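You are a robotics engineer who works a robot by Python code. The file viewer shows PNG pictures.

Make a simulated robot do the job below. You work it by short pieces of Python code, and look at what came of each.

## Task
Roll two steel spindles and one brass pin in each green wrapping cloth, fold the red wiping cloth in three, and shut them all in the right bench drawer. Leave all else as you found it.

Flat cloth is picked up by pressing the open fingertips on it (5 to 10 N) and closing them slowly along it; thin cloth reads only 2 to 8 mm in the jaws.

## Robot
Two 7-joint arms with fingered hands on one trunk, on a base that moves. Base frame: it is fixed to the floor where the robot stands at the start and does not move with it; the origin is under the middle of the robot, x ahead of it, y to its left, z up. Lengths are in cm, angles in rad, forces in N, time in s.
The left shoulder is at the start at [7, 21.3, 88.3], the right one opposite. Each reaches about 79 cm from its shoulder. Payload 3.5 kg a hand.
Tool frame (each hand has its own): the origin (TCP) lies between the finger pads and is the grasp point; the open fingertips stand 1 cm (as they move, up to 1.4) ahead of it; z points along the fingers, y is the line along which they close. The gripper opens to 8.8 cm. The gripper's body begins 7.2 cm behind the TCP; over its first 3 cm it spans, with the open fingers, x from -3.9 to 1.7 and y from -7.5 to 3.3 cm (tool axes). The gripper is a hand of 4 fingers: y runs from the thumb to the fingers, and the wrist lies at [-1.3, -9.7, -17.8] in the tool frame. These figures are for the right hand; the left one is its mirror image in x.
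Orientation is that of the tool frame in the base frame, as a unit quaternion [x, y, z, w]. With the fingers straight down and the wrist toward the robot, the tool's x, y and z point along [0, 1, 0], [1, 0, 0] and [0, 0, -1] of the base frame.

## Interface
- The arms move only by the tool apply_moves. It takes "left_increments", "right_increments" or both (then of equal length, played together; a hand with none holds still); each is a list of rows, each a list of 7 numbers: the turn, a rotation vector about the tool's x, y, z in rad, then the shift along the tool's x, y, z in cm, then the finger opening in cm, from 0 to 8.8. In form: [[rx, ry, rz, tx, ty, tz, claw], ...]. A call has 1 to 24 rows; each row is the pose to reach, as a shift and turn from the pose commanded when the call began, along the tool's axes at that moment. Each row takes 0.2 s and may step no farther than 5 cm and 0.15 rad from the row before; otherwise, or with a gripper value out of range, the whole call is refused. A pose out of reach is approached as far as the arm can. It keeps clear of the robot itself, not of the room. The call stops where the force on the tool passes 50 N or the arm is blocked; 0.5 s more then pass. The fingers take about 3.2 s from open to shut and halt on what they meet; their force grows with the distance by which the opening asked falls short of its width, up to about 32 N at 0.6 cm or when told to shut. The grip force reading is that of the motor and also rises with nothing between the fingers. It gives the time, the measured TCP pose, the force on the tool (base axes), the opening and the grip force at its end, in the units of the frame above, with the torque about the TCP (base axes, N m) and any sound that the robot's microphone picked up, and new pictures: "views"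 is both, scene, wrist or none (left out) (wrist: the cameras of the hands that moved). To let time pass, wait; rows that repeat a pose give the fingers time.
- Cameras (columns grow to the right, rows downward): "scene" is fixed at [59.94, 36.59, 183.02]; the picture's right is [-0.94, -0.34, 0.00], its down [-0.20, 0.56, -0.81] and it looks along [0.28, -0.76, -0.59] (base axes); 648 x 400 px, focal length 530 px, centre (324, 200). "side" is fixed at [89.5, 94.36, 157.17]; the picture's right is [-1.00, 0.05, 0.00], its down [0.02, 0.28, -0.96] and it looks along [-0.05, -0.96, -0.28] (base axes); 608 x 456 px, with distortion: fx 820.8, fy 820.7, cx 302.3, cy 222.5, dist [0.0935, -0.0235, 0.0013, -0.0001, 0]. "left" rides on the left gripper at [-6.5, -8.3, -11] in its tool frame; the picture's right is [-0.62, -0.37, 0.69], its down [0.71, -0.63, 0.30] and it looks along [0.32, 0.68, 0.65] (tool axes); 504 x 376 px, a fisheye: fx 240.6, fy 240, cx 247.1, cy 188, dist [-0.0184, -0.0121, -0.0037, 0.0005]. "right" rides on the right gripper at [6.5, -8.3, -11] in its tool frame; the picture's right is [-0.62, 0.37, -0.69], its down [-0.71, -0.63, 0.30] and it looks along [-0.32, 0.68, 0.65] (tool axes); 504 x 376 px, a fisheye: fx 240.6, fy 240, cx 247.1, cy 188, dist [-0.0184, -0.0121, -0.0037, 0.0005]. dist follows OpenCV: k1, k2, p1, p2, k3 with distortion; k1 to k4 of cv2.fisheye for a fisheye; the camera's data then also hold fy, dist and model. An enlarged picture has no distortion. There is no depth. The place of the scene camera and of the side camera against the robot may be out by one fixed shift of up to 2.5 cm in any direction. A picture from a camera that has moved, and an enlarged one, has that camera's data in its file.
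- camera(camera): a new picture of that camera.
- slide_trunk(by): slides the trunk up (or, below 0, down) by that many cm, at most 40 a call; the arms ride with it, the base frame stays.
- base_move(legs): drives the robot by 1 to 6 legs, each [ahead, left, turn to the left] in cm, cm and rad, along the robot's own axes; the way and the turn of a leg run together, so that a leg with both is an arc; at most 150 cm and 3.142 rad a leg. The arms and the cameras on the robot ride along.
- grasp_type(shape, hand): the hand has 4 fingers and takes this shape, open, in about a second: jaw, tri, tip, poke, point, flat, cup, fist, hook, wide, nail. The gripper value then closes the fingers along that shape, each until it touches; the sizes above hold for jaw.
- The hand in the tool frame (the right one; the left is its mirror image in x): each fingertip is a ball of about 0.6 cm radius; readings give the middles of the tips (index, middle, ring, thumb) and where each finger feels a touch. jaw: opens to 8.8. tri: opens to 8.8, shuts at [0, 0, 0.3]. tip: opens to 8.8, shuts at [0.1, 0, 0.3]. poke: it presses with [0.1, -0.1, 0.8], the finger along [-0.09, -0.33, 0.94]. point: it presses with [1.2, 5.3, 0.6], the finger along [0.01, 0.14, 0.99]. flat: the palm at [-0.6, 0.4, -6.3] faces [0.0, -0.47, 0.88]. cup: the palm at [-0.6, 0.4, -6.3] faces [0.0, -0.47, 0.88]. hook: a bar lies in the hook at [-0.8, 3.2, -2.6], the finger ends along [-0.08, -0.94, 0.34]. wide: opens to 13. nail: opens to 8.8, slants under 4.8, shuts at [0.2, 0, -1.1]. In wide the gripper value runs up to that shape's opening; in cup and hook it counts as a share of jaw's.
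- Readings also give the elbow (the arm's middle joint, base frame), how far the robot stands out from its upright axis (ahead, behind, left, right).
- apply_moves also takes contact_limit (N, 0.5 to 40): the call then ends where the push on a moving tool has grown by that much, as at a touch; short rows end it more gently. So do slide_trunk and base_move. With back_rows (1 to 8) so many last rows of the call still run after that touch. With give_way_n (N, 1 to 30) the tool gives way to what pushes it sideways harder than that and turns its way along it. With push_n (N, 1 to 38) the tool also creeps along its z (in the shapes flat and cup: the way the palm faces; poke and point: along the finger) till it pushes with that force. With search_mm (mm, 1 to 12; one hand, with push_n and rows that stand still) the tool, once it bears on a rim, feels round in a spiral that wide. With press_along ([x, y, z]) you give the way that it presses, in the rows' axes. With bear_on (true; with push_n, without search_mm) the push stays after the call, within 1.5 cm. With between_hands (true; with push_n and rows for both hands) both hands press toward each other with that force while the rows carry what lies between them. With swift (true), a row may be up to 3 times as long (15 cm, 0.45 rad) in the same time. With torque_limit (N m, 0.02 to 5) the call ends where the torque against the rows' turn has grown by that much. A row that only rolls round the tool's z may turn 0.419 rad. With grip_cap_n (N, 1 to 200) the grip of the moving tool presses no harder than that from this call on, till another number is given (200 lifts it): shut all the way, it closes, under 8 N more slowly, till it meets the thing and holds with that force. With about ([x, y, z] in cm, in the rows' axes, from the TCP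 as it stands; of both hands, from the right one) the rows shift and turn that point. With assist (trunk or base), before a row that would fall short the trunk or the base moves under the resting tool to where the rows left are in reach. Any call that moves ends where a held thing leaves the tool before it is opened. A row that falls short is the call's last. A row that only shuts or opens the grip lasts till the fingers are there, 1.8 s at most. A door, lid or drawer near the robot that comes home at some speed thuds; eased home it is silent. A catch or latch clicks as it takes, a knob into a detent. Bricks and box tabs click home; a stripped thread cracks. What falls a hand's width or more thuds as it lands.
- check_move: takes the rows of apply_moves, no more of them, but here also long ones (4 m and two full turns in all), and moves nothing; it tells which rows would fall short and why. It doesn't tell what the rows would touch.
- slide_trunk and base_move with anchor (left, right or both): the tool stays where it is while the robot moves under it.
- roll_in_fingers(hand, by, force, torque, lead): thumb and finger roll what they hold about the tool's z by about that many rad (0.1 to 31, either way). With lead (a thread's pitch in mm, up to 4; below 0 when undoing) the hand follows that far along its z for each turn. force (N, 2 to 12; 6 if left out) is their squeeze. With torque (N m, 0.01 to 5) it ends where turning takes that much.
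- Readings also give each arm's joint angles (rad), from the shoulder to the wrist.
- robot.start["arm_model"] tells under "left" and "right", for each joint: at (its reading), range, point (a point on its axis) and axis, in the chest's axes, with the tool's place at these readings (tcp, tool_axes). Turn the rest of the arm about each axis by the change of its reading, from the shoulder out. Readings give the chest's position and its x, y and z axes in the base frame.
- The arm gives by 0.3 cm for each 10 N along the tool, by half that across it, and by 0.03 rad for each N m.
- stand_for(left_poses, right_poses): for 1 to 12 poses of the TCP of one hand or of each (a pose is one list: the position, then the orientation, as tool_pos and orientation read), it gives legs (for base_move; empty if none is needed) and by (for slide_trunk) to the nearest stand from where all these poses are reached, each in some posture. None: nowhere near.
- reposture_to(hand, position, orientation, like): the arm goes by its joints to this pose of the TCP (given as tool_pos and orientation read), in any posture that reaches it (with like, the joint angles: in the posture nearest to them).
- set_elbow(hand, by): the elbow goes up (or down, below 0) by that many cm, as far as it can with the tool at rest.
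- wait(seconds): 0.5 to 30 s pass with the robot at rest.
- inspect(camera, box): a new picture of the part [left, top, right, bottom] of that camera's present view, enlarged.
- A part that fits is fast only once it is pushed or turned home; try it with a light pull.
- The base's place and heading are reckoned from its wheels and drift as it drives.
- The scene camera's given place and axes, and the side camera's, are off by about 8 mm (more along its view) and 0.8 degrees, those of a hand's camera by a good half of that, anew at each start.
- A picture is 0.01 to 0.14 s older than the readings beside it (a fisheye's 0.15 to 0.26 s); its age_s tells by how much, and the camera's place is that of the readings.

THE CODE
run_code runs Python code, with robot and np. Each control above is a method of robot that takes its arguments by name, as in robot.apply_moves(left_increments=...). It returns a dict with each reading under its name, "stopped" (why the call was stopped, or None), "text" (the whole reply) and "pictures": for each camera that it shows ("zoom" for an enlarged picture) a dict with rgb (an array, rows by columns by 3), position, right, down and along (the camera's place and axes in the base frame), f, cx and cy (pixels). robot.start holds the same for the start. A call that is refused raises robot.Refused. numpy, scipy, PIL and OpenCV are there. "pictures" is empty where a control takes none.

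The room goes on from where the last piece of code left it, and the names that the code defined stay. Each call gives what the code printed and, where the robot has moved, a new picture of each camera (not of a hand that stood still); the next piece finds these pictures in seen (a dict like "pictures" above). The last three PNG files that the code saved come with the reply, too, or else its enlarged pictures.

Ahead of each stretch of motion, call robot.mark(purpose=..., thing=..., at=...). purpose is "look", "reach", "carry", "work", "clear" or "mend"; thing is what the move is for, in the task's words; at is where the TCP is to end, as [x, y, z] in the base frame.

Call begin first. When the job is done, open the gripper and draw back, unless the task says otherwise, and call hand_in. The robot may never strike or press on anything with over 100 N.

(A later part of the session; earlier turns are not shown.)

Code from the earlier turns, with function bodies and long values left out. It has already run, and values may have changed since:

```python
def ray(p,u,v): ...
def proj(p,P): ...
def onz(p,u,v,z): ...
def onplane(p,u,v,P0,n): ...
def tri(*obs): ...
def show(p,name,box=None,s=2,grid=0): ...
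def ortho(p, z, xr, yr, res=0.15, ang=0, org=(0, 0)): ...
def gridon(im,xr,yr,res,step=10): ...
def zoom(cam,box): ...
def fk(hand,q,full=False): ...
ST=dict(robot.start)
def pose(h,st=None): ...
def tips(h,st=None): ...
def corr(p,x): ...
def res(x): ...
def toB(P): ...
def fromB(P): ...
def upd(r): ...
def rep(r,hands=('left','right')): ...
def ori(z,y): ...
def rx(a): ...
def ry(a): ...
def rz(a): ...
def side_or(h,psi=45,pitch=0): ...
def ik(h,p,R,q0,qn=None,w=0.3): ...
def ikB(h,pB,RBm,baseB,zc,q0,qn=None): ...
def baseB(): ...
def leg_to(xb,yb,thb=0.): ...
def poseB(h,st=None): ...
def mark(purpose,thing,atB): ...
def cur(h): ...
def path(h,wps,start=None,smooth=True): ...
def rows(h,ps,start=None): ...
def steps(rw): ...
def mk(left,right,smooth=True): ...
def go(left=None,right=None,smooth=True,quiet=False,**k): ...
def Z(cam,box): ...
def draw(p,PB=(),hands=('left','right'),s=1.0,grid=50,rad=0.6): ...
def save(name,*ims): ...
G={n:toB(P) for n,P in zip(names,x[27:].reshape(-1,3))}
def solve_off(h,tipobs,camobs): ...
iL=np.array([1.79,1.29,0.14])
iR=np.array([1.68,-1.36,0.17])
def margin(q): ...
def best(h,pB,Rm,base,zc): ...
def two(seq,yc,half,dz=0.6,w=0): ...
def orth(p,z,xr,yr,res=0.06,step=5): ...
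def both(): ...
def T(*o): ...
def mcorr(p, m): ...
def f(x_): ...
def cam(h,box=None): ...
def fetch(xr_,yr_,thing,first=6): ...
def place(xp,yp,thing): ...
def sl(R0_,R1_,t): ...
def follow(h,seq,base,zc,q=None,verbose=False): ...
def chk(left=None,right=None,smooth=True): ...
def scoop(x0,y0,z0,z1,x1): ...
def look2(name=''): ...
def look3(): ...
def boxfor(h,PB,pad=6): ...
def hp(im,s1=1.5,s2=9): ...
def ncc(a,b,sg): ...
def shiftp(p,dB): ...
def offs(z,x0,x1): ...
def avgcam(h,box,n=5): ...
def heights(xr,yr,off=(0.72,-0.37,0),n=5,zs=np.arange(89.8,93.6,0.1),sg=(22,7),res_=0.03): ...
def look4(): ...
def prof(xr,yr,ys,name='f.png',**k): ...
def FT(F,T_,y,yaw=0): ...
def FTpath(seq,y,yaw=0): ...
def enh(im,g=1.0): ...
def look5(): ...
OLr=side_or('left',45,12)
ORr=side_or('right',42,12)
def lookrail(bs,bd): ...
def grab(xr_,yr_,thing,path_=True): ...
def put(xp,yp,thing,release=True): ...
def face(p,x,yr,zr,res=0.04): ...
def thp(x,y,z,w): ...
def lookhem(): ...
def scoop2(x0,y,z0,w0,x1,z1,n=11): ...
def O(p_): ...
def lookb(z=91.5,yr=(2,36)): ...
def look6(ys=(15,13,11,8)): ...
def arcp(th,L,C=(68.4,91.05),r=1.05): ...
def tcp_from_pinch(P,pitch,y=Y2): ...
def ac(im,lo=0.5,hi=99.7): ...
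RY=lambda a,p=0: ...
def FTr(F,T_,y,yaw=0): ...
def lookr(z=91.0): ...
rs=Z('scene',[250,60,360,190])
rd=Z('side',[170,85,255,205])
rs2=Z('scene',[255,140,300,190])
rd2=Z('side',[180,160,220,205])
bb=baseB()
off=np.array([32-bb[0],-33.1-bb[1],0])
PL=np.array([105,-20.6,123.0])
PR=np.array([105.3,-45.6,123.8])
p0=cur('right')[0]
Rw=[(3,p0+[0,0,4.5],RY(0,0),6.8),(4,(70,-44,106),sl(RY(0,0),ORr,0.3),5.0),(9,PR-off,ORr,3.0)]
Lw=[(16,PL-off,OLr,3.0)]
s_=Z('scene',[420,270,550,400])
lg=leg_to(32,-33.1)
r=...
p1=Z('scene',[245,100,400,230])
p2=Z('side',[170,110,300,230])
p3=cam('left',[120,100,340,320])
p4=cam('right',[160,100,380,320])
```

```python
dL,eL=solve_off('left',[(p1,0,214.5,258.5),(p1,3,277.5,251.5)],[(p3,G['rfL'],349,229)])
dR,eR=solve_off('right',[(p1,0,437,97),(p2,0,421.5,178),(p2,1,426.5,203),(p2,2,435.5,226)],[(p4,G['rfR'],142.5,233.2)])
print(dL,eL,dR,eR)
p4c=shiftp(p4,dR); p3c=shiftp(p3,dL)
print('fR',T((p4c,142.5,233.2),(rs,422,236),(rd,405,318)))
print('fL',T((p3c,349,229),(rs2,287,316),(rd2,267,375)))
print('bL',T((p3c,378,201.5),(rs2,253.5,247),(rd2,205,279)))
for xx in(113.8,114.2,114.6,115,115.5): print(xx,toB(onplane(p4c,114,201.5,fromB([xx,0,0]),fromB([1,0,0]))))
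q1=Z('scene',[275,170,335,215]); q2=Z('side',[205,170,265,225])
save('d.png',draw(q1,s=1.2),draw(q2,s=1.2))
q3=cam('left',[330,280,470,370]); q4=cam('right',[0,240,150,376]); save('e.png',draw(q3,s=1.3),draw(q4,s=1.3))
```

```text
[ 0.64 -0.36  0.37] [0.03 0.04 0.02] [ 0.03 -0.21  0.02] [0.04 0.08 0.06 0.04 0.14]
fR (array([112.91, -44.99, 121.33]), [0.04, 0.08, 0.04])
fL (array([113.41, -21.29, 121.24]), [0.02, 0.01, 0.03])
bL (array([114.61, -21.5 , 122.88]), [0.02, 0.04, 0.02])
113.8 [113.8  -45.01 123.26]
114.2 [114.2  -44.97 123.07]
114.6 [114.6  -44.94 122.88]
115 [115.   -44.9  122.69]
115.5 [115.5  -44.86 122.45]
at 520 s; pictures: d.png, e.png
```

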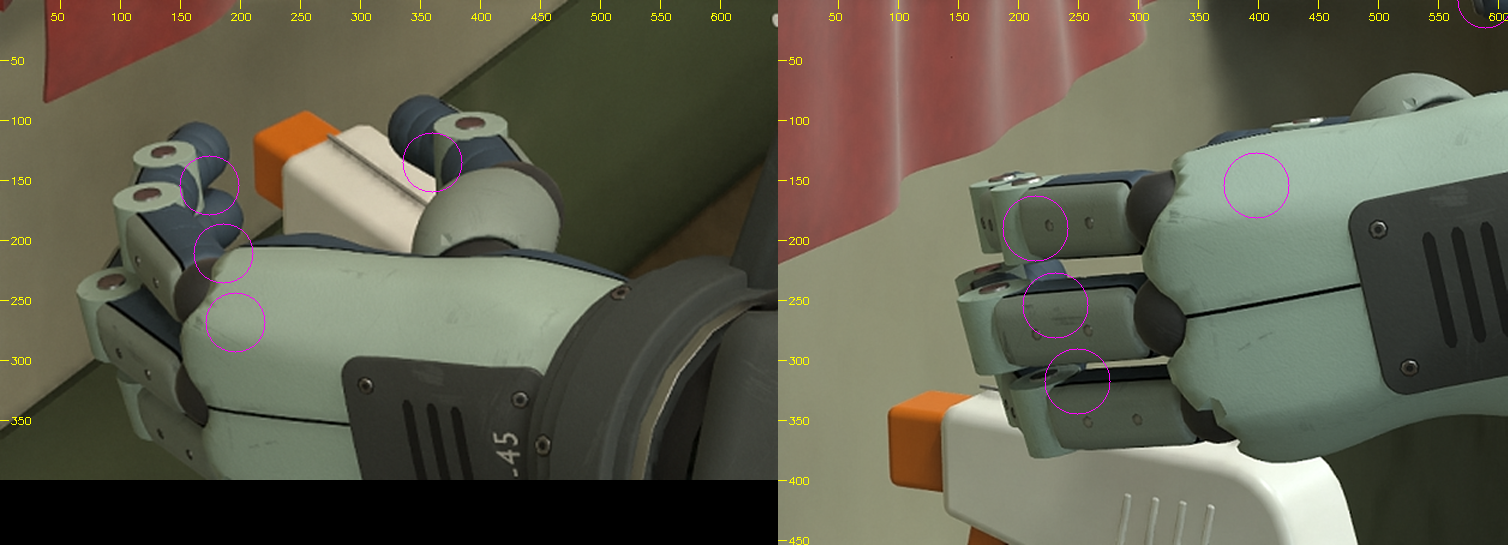

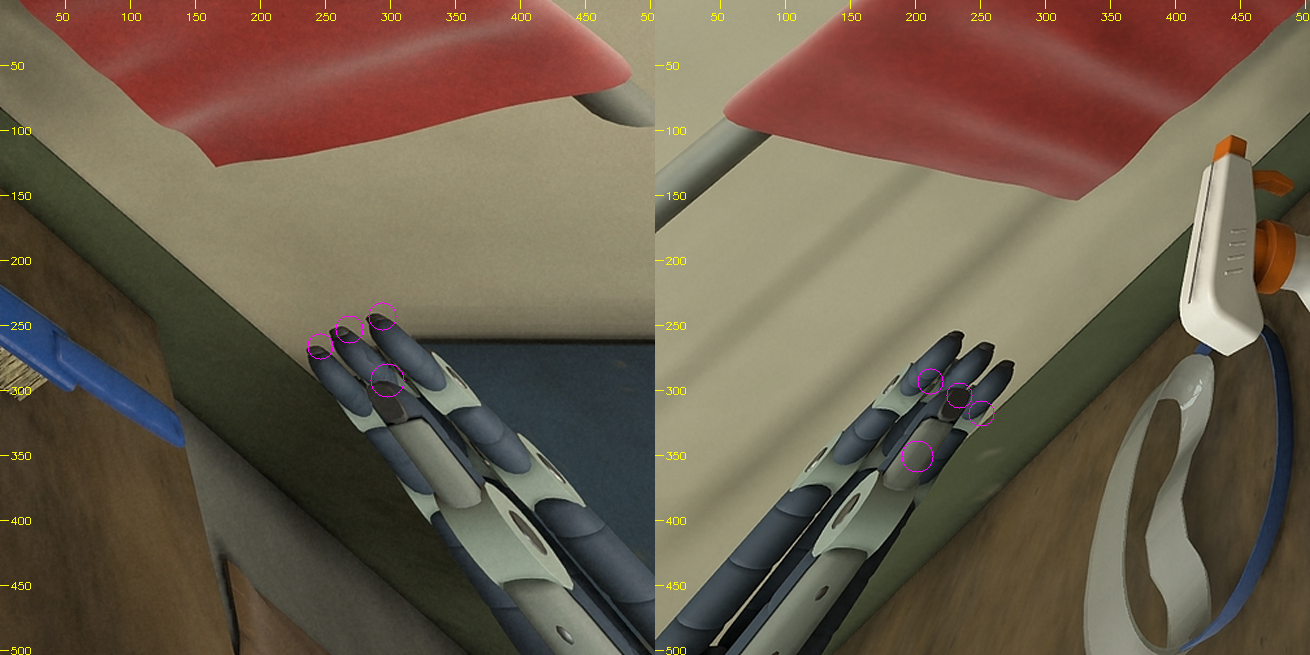

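```python
LT=np.array([113.95,-22.7,123.05])-iL-dL; RT=np.array([113.65,-43.6,123.15])-iR-dR; print(LT,RT)
mark('reach','red wiping cloth',LT)
r=go([(5,LT+[0,2.8,0],OLr,3.0)],[(5,RT+[0,-2.8,0],ORr,3.0)])
pp=lookrail([245,115,365,215],[170,130,265,215])
print(toB(tips('left')[0])+dL,toB(tips('right')[0])+dR)
```

```text
[111.52 -23.63 122.54] [111.94 -42.03 122.96]
t 521.7 stopped: None
left B [111.3  -20.86 122.61] z [ 0.69 -0.71 -0.15] y [ 0.69  0.71 -0.15] F [ 2.01 -0.46 -0.3 ] w 3.06 gf 0.0 q [1.82 0.46 1.18 1.15 0.22 0.42 0.48]
right B [111.79 -44.83 123.1 ] z [ 0.72  0.67 -0.15] y [ 0.66 -0.74 -0.14] F [-0.1  -1.07 -0.5 ] w 2.82 gf 0.1 q [1.74 0.45 1.36 1.13 0.3  0.51 0.37]
[113.83 -20.07 123.1 ] [113.59 -46.3  123.33]
at 522 s; pictures: scene, right, left, side, d.png, e.png
```

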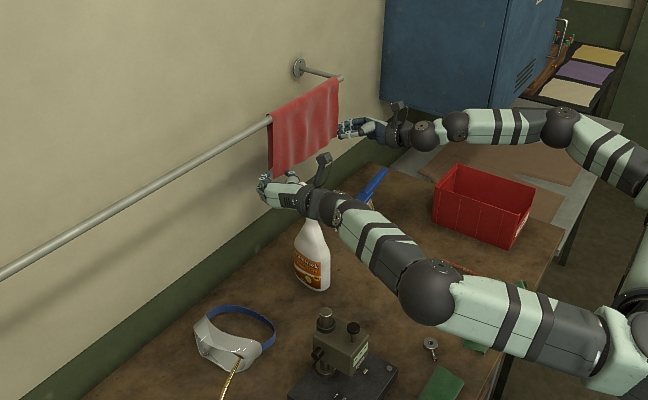

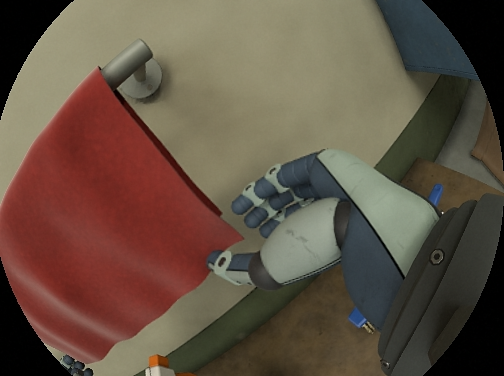

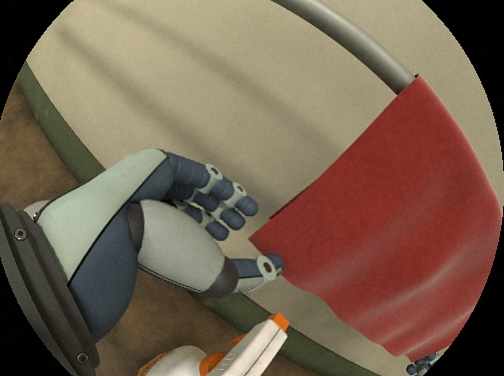

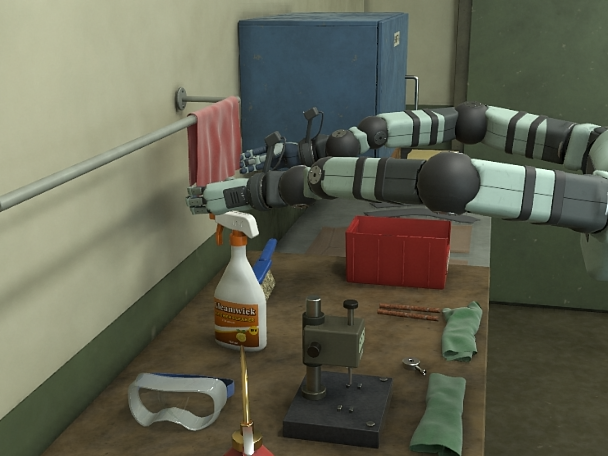

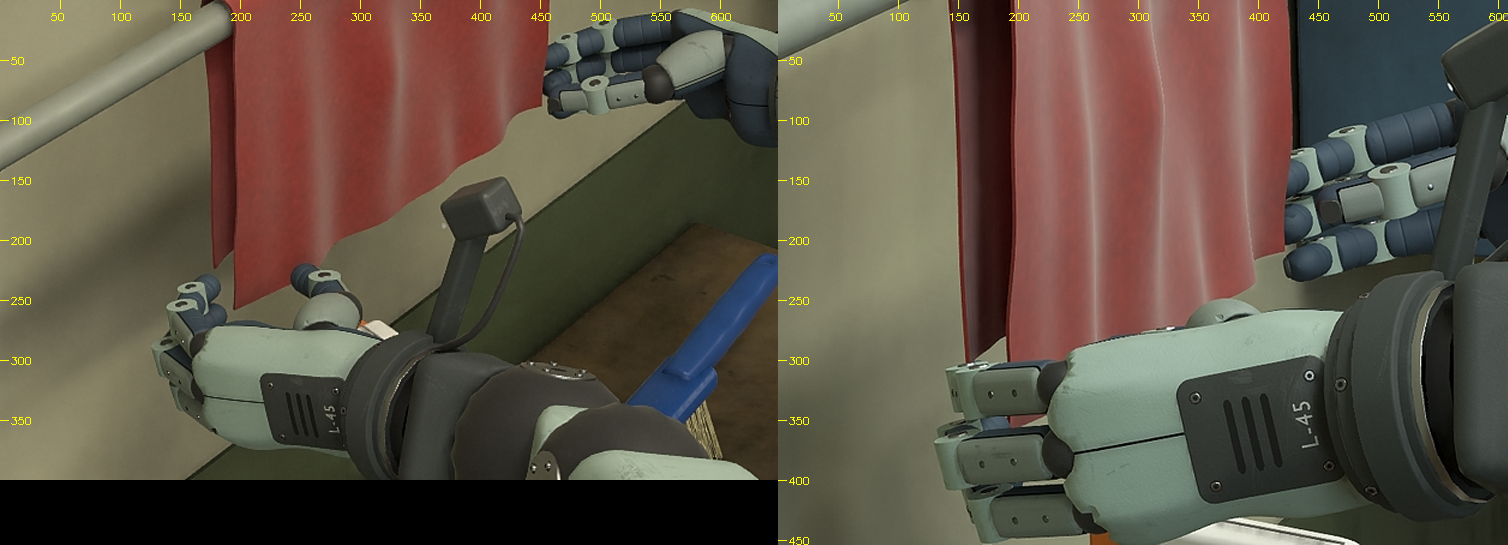

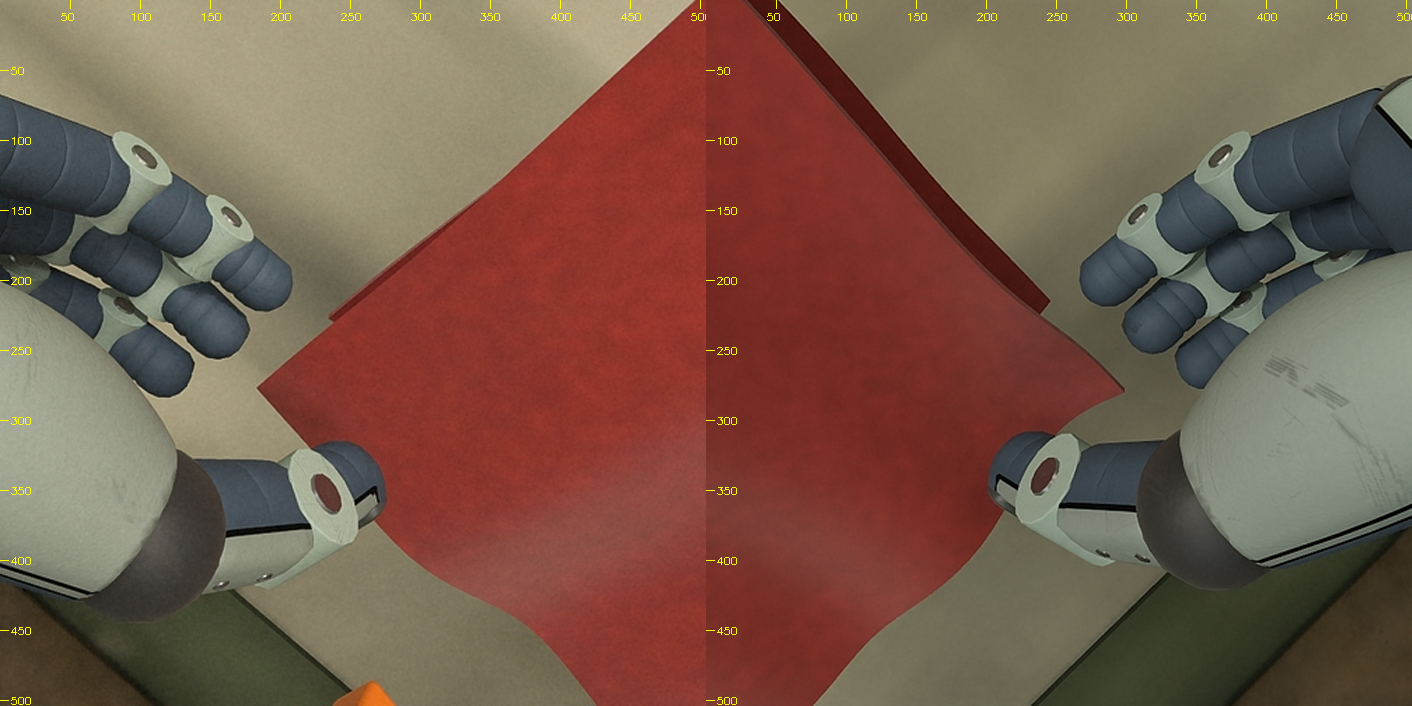

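```python
r=go([(4,LT+[0.1,0,0],OLr,3.0)],[(4,RT+[0.05,0,-0.05],ORr,3.0)])
pp=lookrail([245,115,365,215],[170,130,265,215])
print(toB(tips('left')[0])+dL,toB(tips('right')[0])+dR)
```

```text
t 523.8 stopped: None
left B [111.67 -23.66 122.58] z [ 0.69 -0.71 -0.14] y [ 0.69  0.71 -0.15] F [ 2.01 -1.19 -0.6 ] w 3.06 gf 0.2 q [1.81 0.39 1.19 1.11 0.24 0.45 0.5 ]
right B [111.88 -42.09 123.  ] z [ 0.73  0.67 -0.15] y [ 0.65 -0.74 -0.14] F [ 0.18 -0.99 -1.  ] w 2.82 gf 0.0 q [1.74 0.38 1.37 1.1  0.31 0.54 0.39]
[114.19 -22.86 123.06] [113.68 -43.57 123.23]
at 524 s; pictures: scene, right, left, side, d.png, e.png
```

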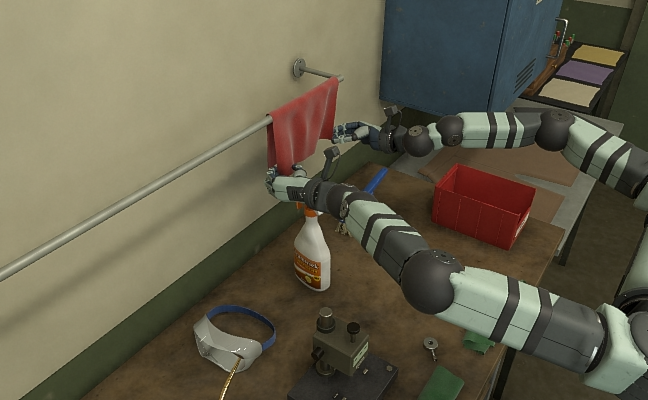

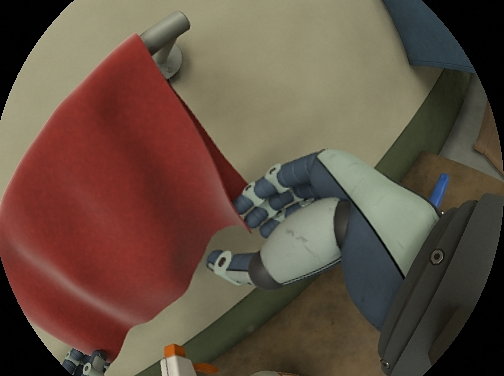

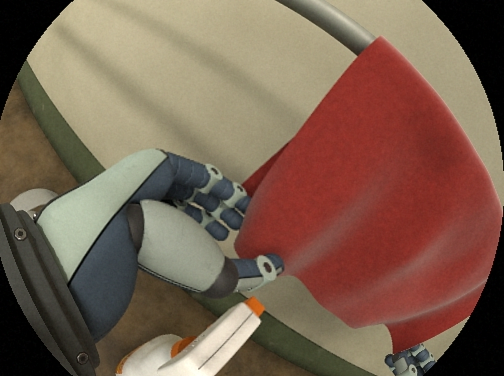

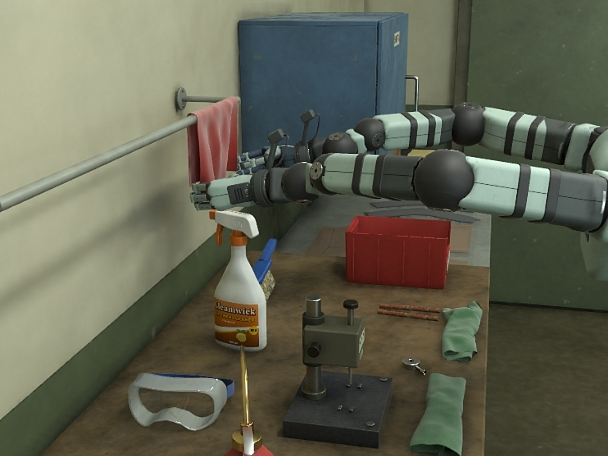

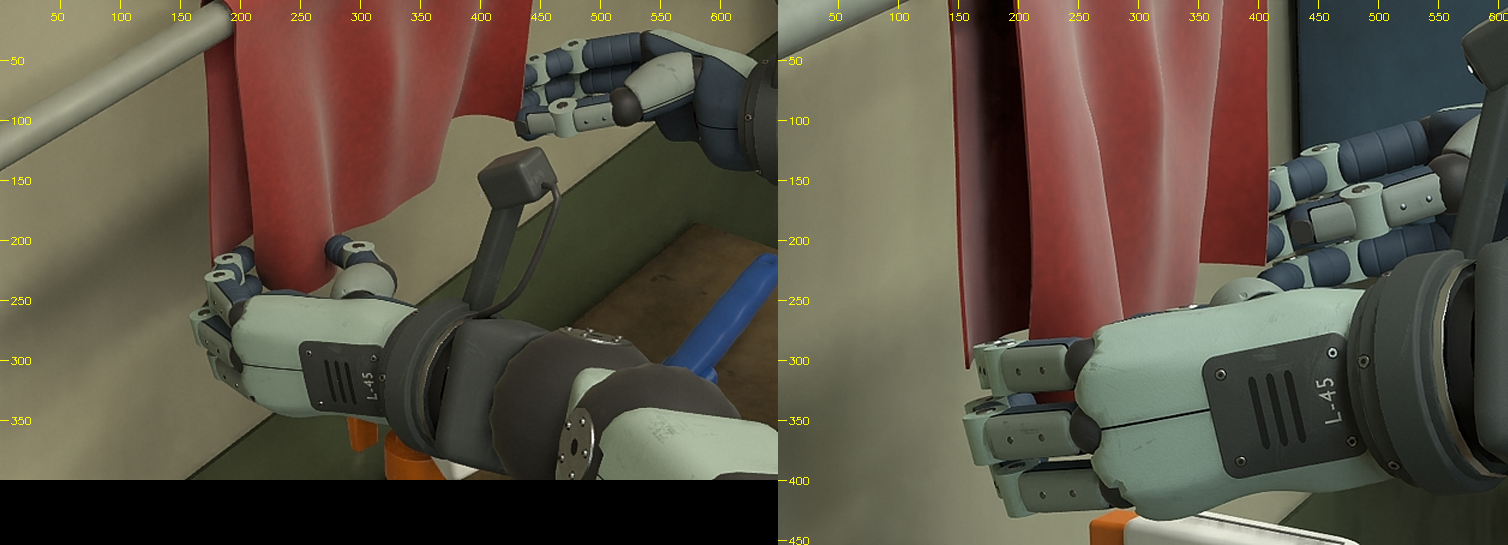

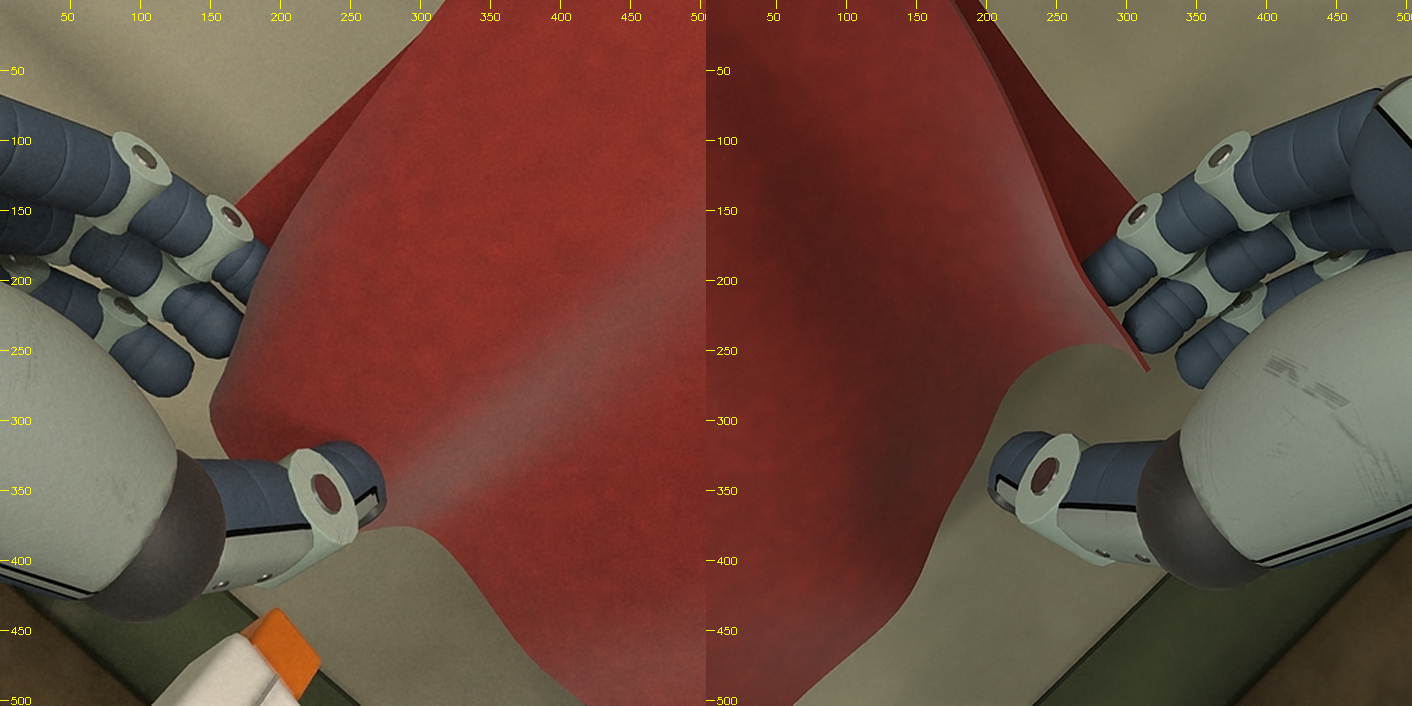

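```python
LT2=LT+[0.65,0,-0.7]; RT2=RT+[0.75,0,-0.75]
mark('mend','red wiping cloth',LT2)
r=go([(3,LT+[0.3,2.4,-0.4],OLr,3.4),(1,LT2+[0.1,2.4,0],OLr,3.4),(4,LT2,OLr,3.4)],[(3,RT+[0.3,-2.4,-0.4],ORr,3.4),(1,RT2+[0.1,-2.4,0],ORr,3.4),(4,RT2,ORr,3.4)],smooth=False)
pp=lookrail([245,115,365,215],[170,130,265,215])
print(toB(tips('left')[0])+dL,toB(tips('right')[0])+dR)
```

```text
t 526.6 stopped: None
left B [112.11 -23.6  121.93] z [ 0.69 -0.71 -0.14] y [ 0.69  0.71 -0.15] F [ 2.22 -0.81 -0.4 ] w 3.37 gf 0.1 q [1.79 0.38 1.18 1.08 0.22 0.43 0.5 ]
right B [112.73 -41.97 122.17] z [ 0.73  0.67 -0.15] y [ 0.65 -0.74 -0.14] F [-0.06 -1.58 -0.7 ] w 3.16 gf 0.0 q [1.72 0.35 1.35 1.03 0.29 0.51 0.38]
[114.68 -22.61 122.44] [114.65 -43.61 122.22]
at 527 s; pictures: scene, right, left, side, d.png, e.png
```

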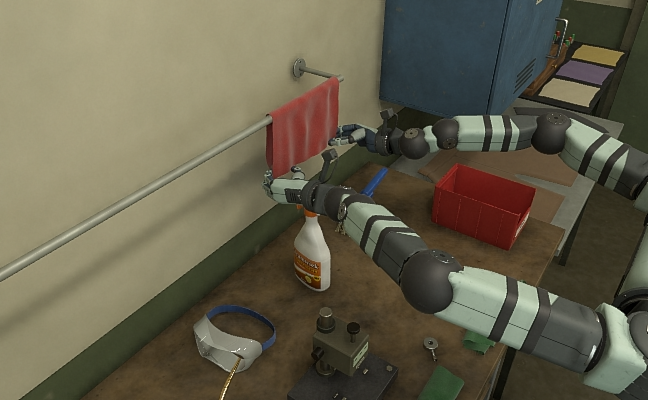

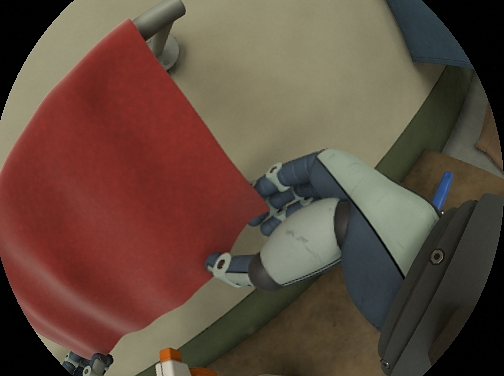

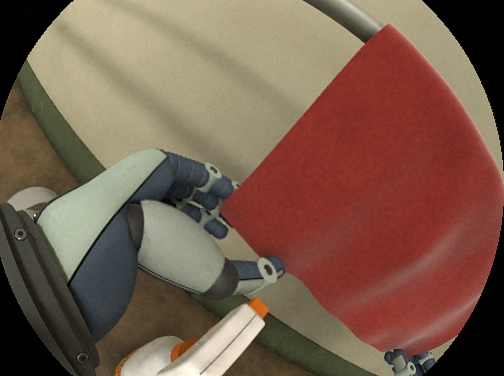

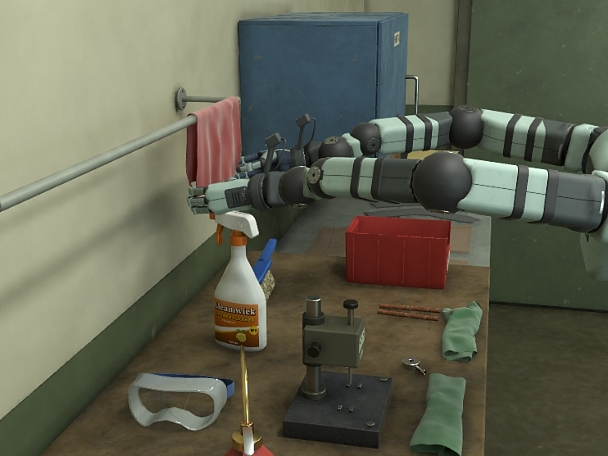

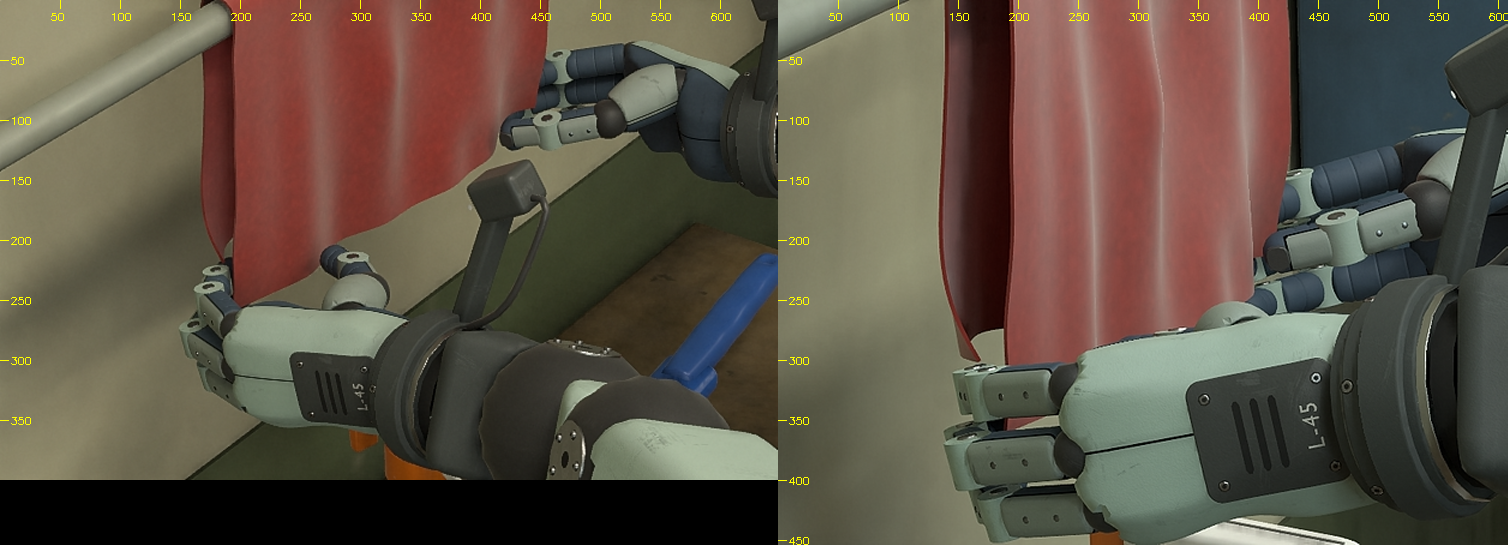

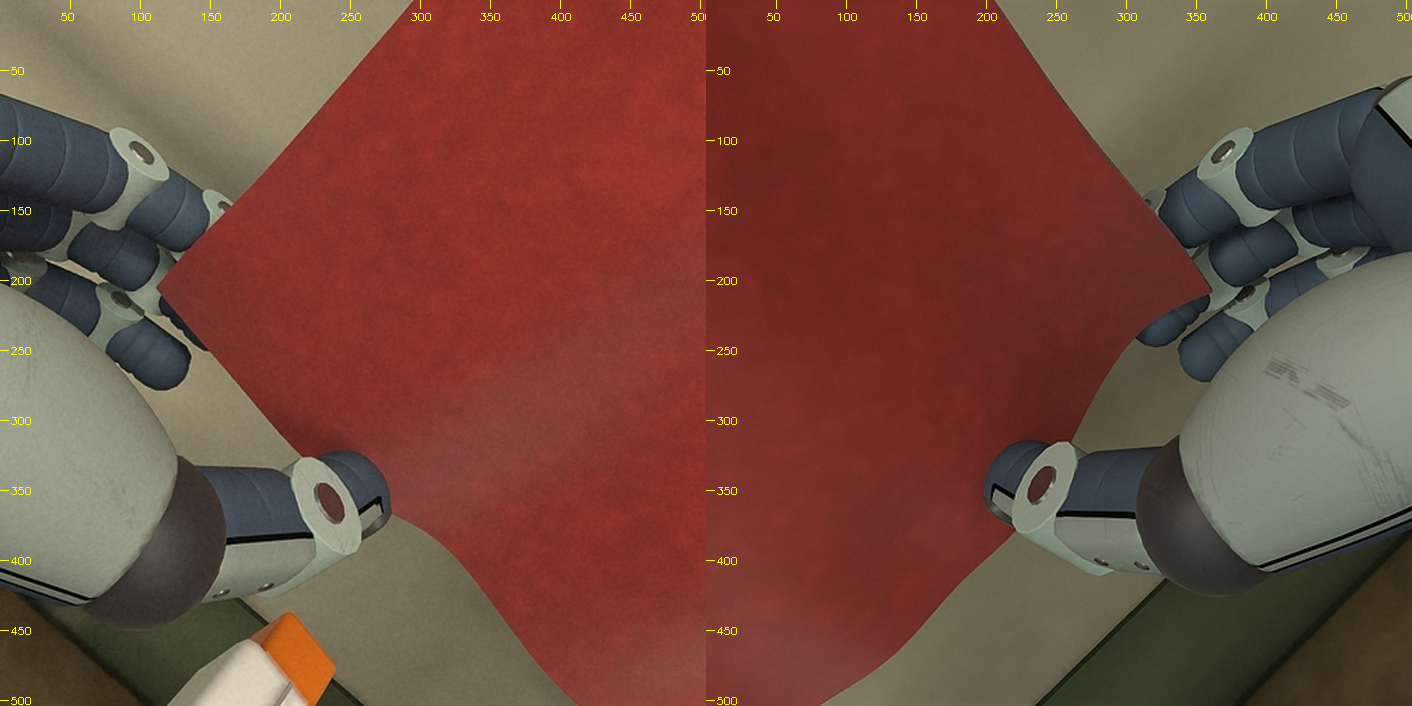

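```python
mark('reach','red wiping cloth',LT2+[-0.3,0.7,0.45])
r=go([(3,LT2+[-0.1,0.3,0.0],OLr,1.7),(3,LT2+[-0.3,0.7,0.45],OLr,0),(3,None,None,0)],[(3,RT2+[-0.1,-0.3,0.05],ORr,1.7),(3,RT2+[-0.3,-0.7,0.6],ORr,0),(3,None,None,0)],smooth=False,grip_cap_n=15)
pp=lookrail([245,115,365,215],[170,130,265,215])
print([np.round(toB(t)+dL,2) for t in tips('left')],[np.round(toB(t)+dR,2) for t in tips('right')])
```

```text
t 528.9 stopped: None
left B [111.88 -22.97 122.31] z [ 0.69 -0.71 -0.14] y [ 0.69  0.71 -0.15] F [ 2.24 -0.91 -0.4 ] w 0.0 gf 15.0 q [1.8  0.4  1.18 1.1  0.23 0.43 0.5 ]
right B [112.35 -42.76 122.8 ] z [ 0.73  0.67 -0.15] y [ 0.65 -0.74 -0.14] F [-0.26 -0.91 -1.  ] w 0.71 gf 15.1 q [1.74 0.38 1.35 1.07 0.3  0.51 0.39]
[array([113.01, -23.44, 123.03]), array([112.64, -23.7 , 121.83]), array([111.91, -23.65, 120.45]), array([112.24, -24.09, 122.75])] [array([113.13, -43.26, 123.13]), array([112.74, -43.44, 121.7 ]), array([112.13, -43.23, 120.48]), array([112.19, -42.92, 122.92])]
at 530 s; pictures: scene, right, left, side, d.png, e.png
```

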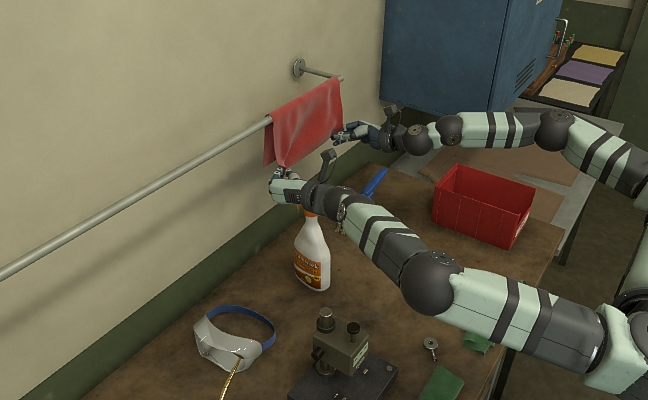

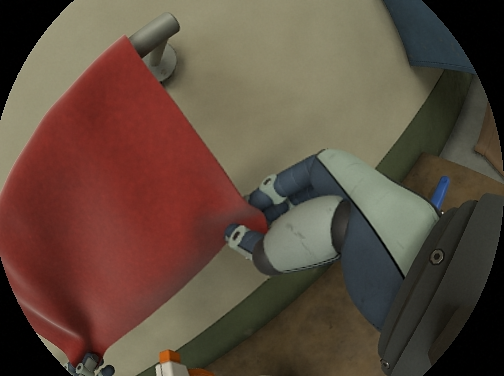

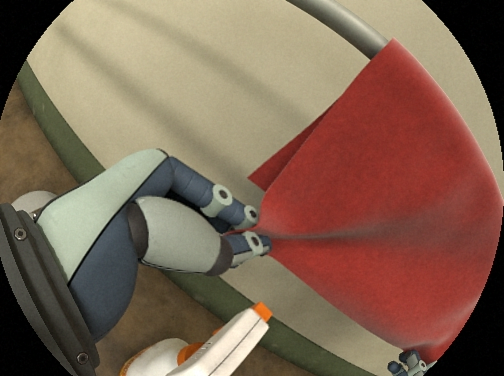

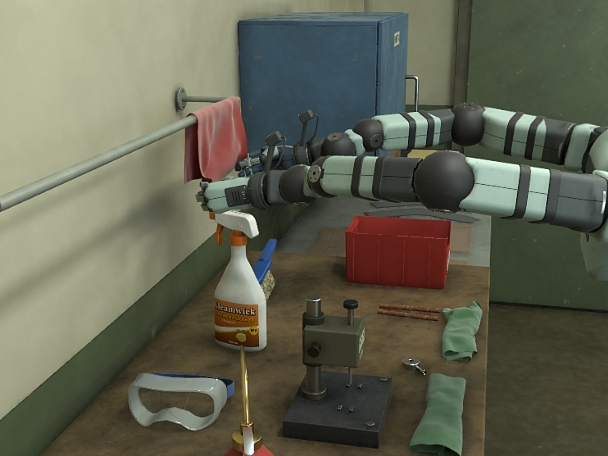

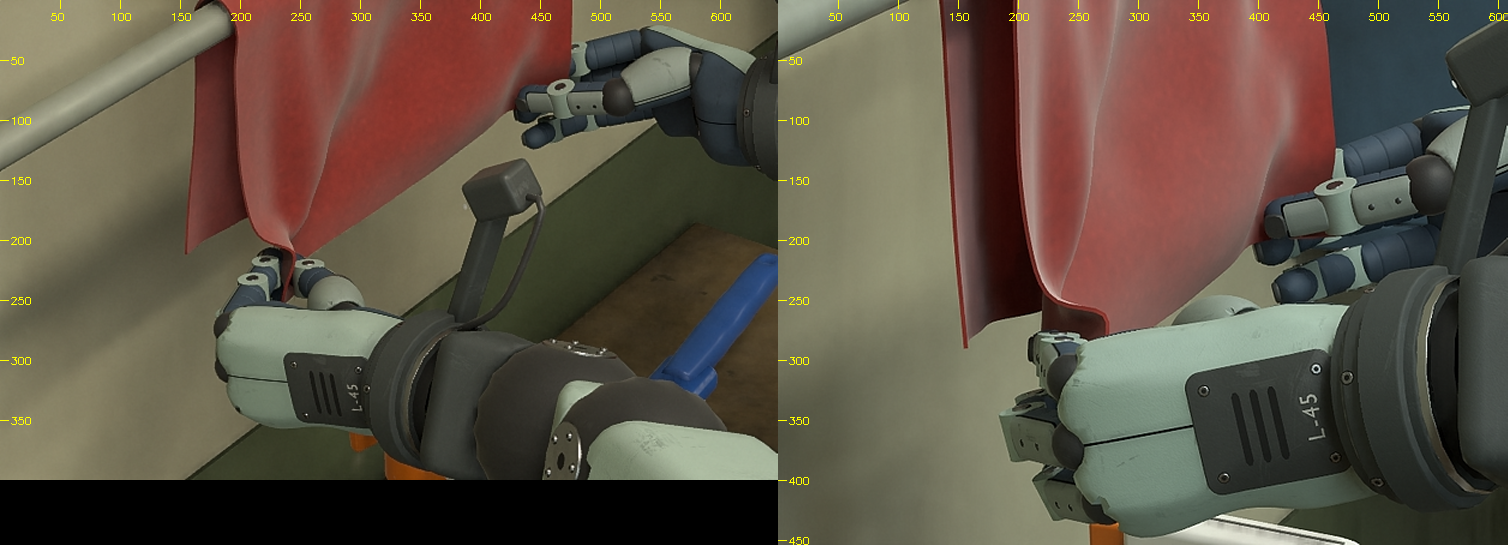

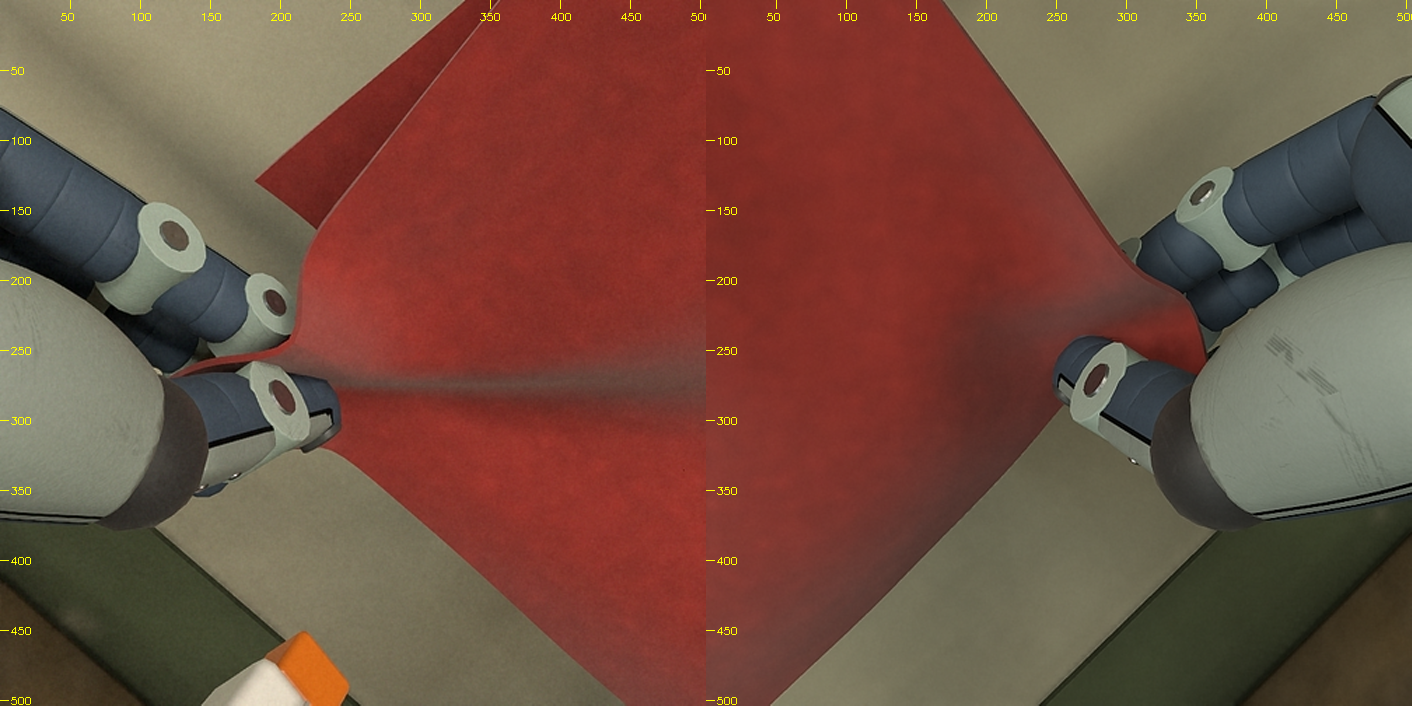

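```python
def two2(seq,yc,half,dx=0.6,dz=0.45,w=0,psi=45):
    L=[(n,(x_,yc+half,z_),side_or('left',psi,pt),w) for n,x_,z_,pt in seq]
    R_=[(n,(x_+dx,yc-half,z_+dz),side_or('right',psi,pt),w) for n,x_,z_,pt in seq]
    return L,R_
mark('carry','red wiping cloth',[83,29,119])
L_,R_=two2([(4,106.5,126.5,17)],-32.87,9.7)
r=go(L_,R_)
save('d.png',draw(Z('scene',[245,60,395,210]),s=1.1,hands=()),draw(Z('side',[170,85,290,215]),s=1.1,hands=()))
save('e.png',draw(cam('left'),s=1.4,hands=()),draw(cam('right'),s=1.4,hands=()))
```

```text
t 531.0 stopped: None
left B [106.48 -23.12 126.39] z [ 0.67 -0.71 -0.21] y [ 0.68  0.7  -0.2 ] F [ 2.27 -1.01 -1.  ] w 0.0 gf 14.8 q [1.96 0.52 1.25 1.39 0.51 0.48 0.63]
right B [107.13 -42.55 126.9 ] z [ 0.68  0.71 -0.2 ] y [ 0.68 -0.71 -0.21] F [-0.32 -1.03 -1.  ] w 0.41 gf 14.9 q [1.83 0.52 1.49 1.33 0.58 0.54 0.48]
at 532 s; pictures: scene, right, left, side, d.png, e.png
```

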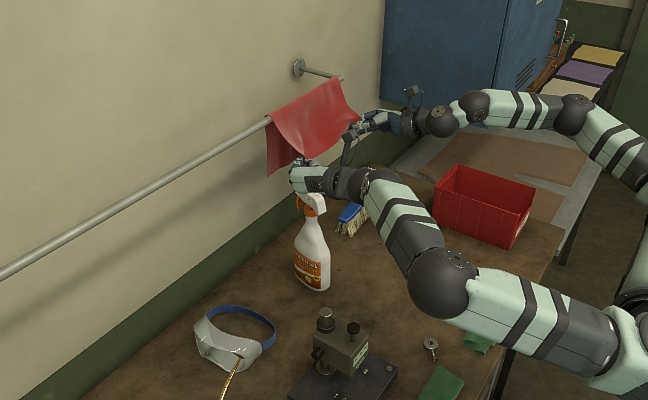

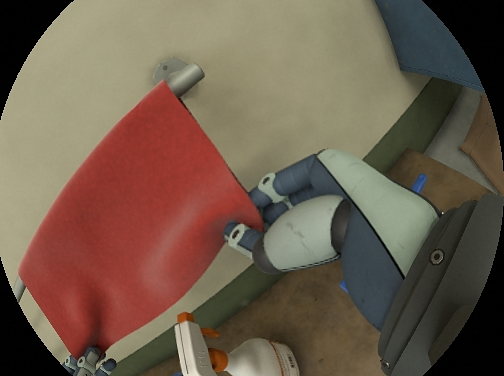

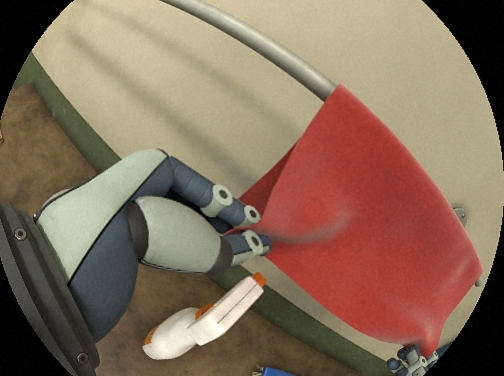

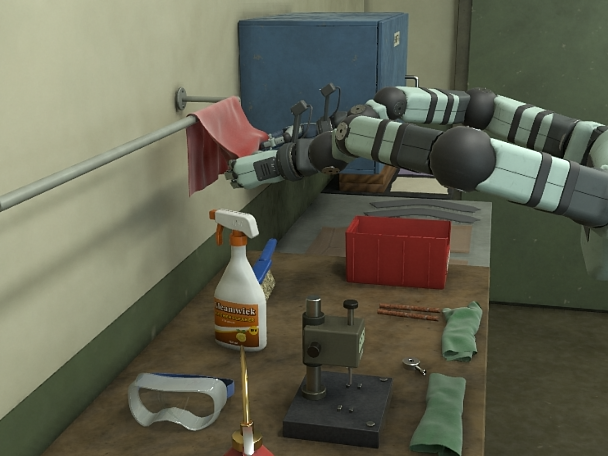

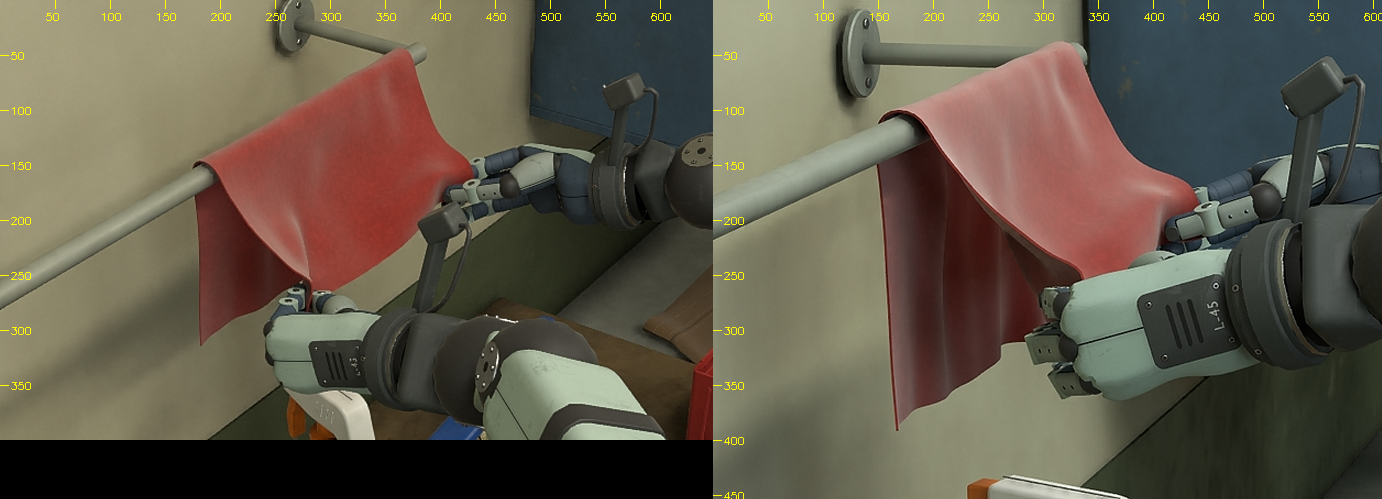

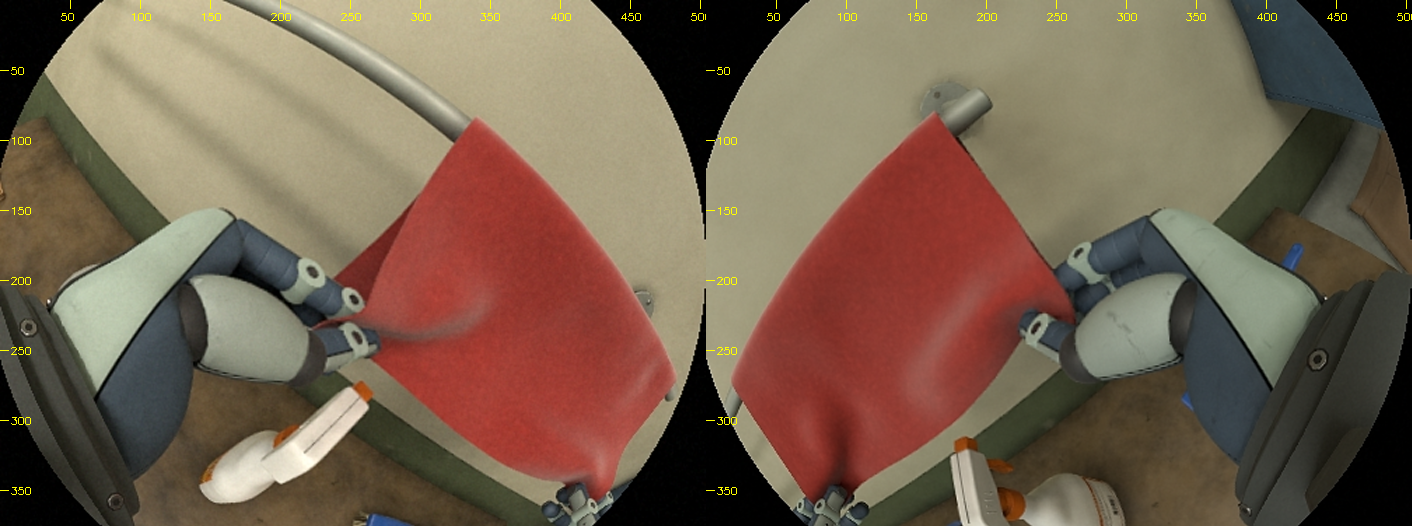

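```python
L_,R_=two2([(4,103.0,133.0,24)],-32.87,9.7)
r=go(L_,R_)
save('d.png',draw(Z('scene',[245,60,395,210]),s=1.1,hands=()),draw(Z('side',[170,85,290,215]),s=1.1,hands=()))
```

```text
t 533.1 stopped: None
left B [102.99 -23.18 133.08] z [ 0.64 -0.71 -0.29] y [ 0.65  0.71 -0.29] F [ 2.04 -0.55 -0.2 ] w 0.0 gf 14.7 q [2.12 0.5  1.38 1.37 0.86 0.31 0.75]
right B [103.55 -42.6  133.49] z [ 0.65  0.7  -0.29] y [ 0.64 -0.71 -0.28] F [-0.48 -0.87 -1.1 ] w 0.41 gf 15.0 q [2.   0.48 1.6  1.3  0.96 0.4  0.63]
at 534 s; pictures: scene, right, left, side, d.png
```

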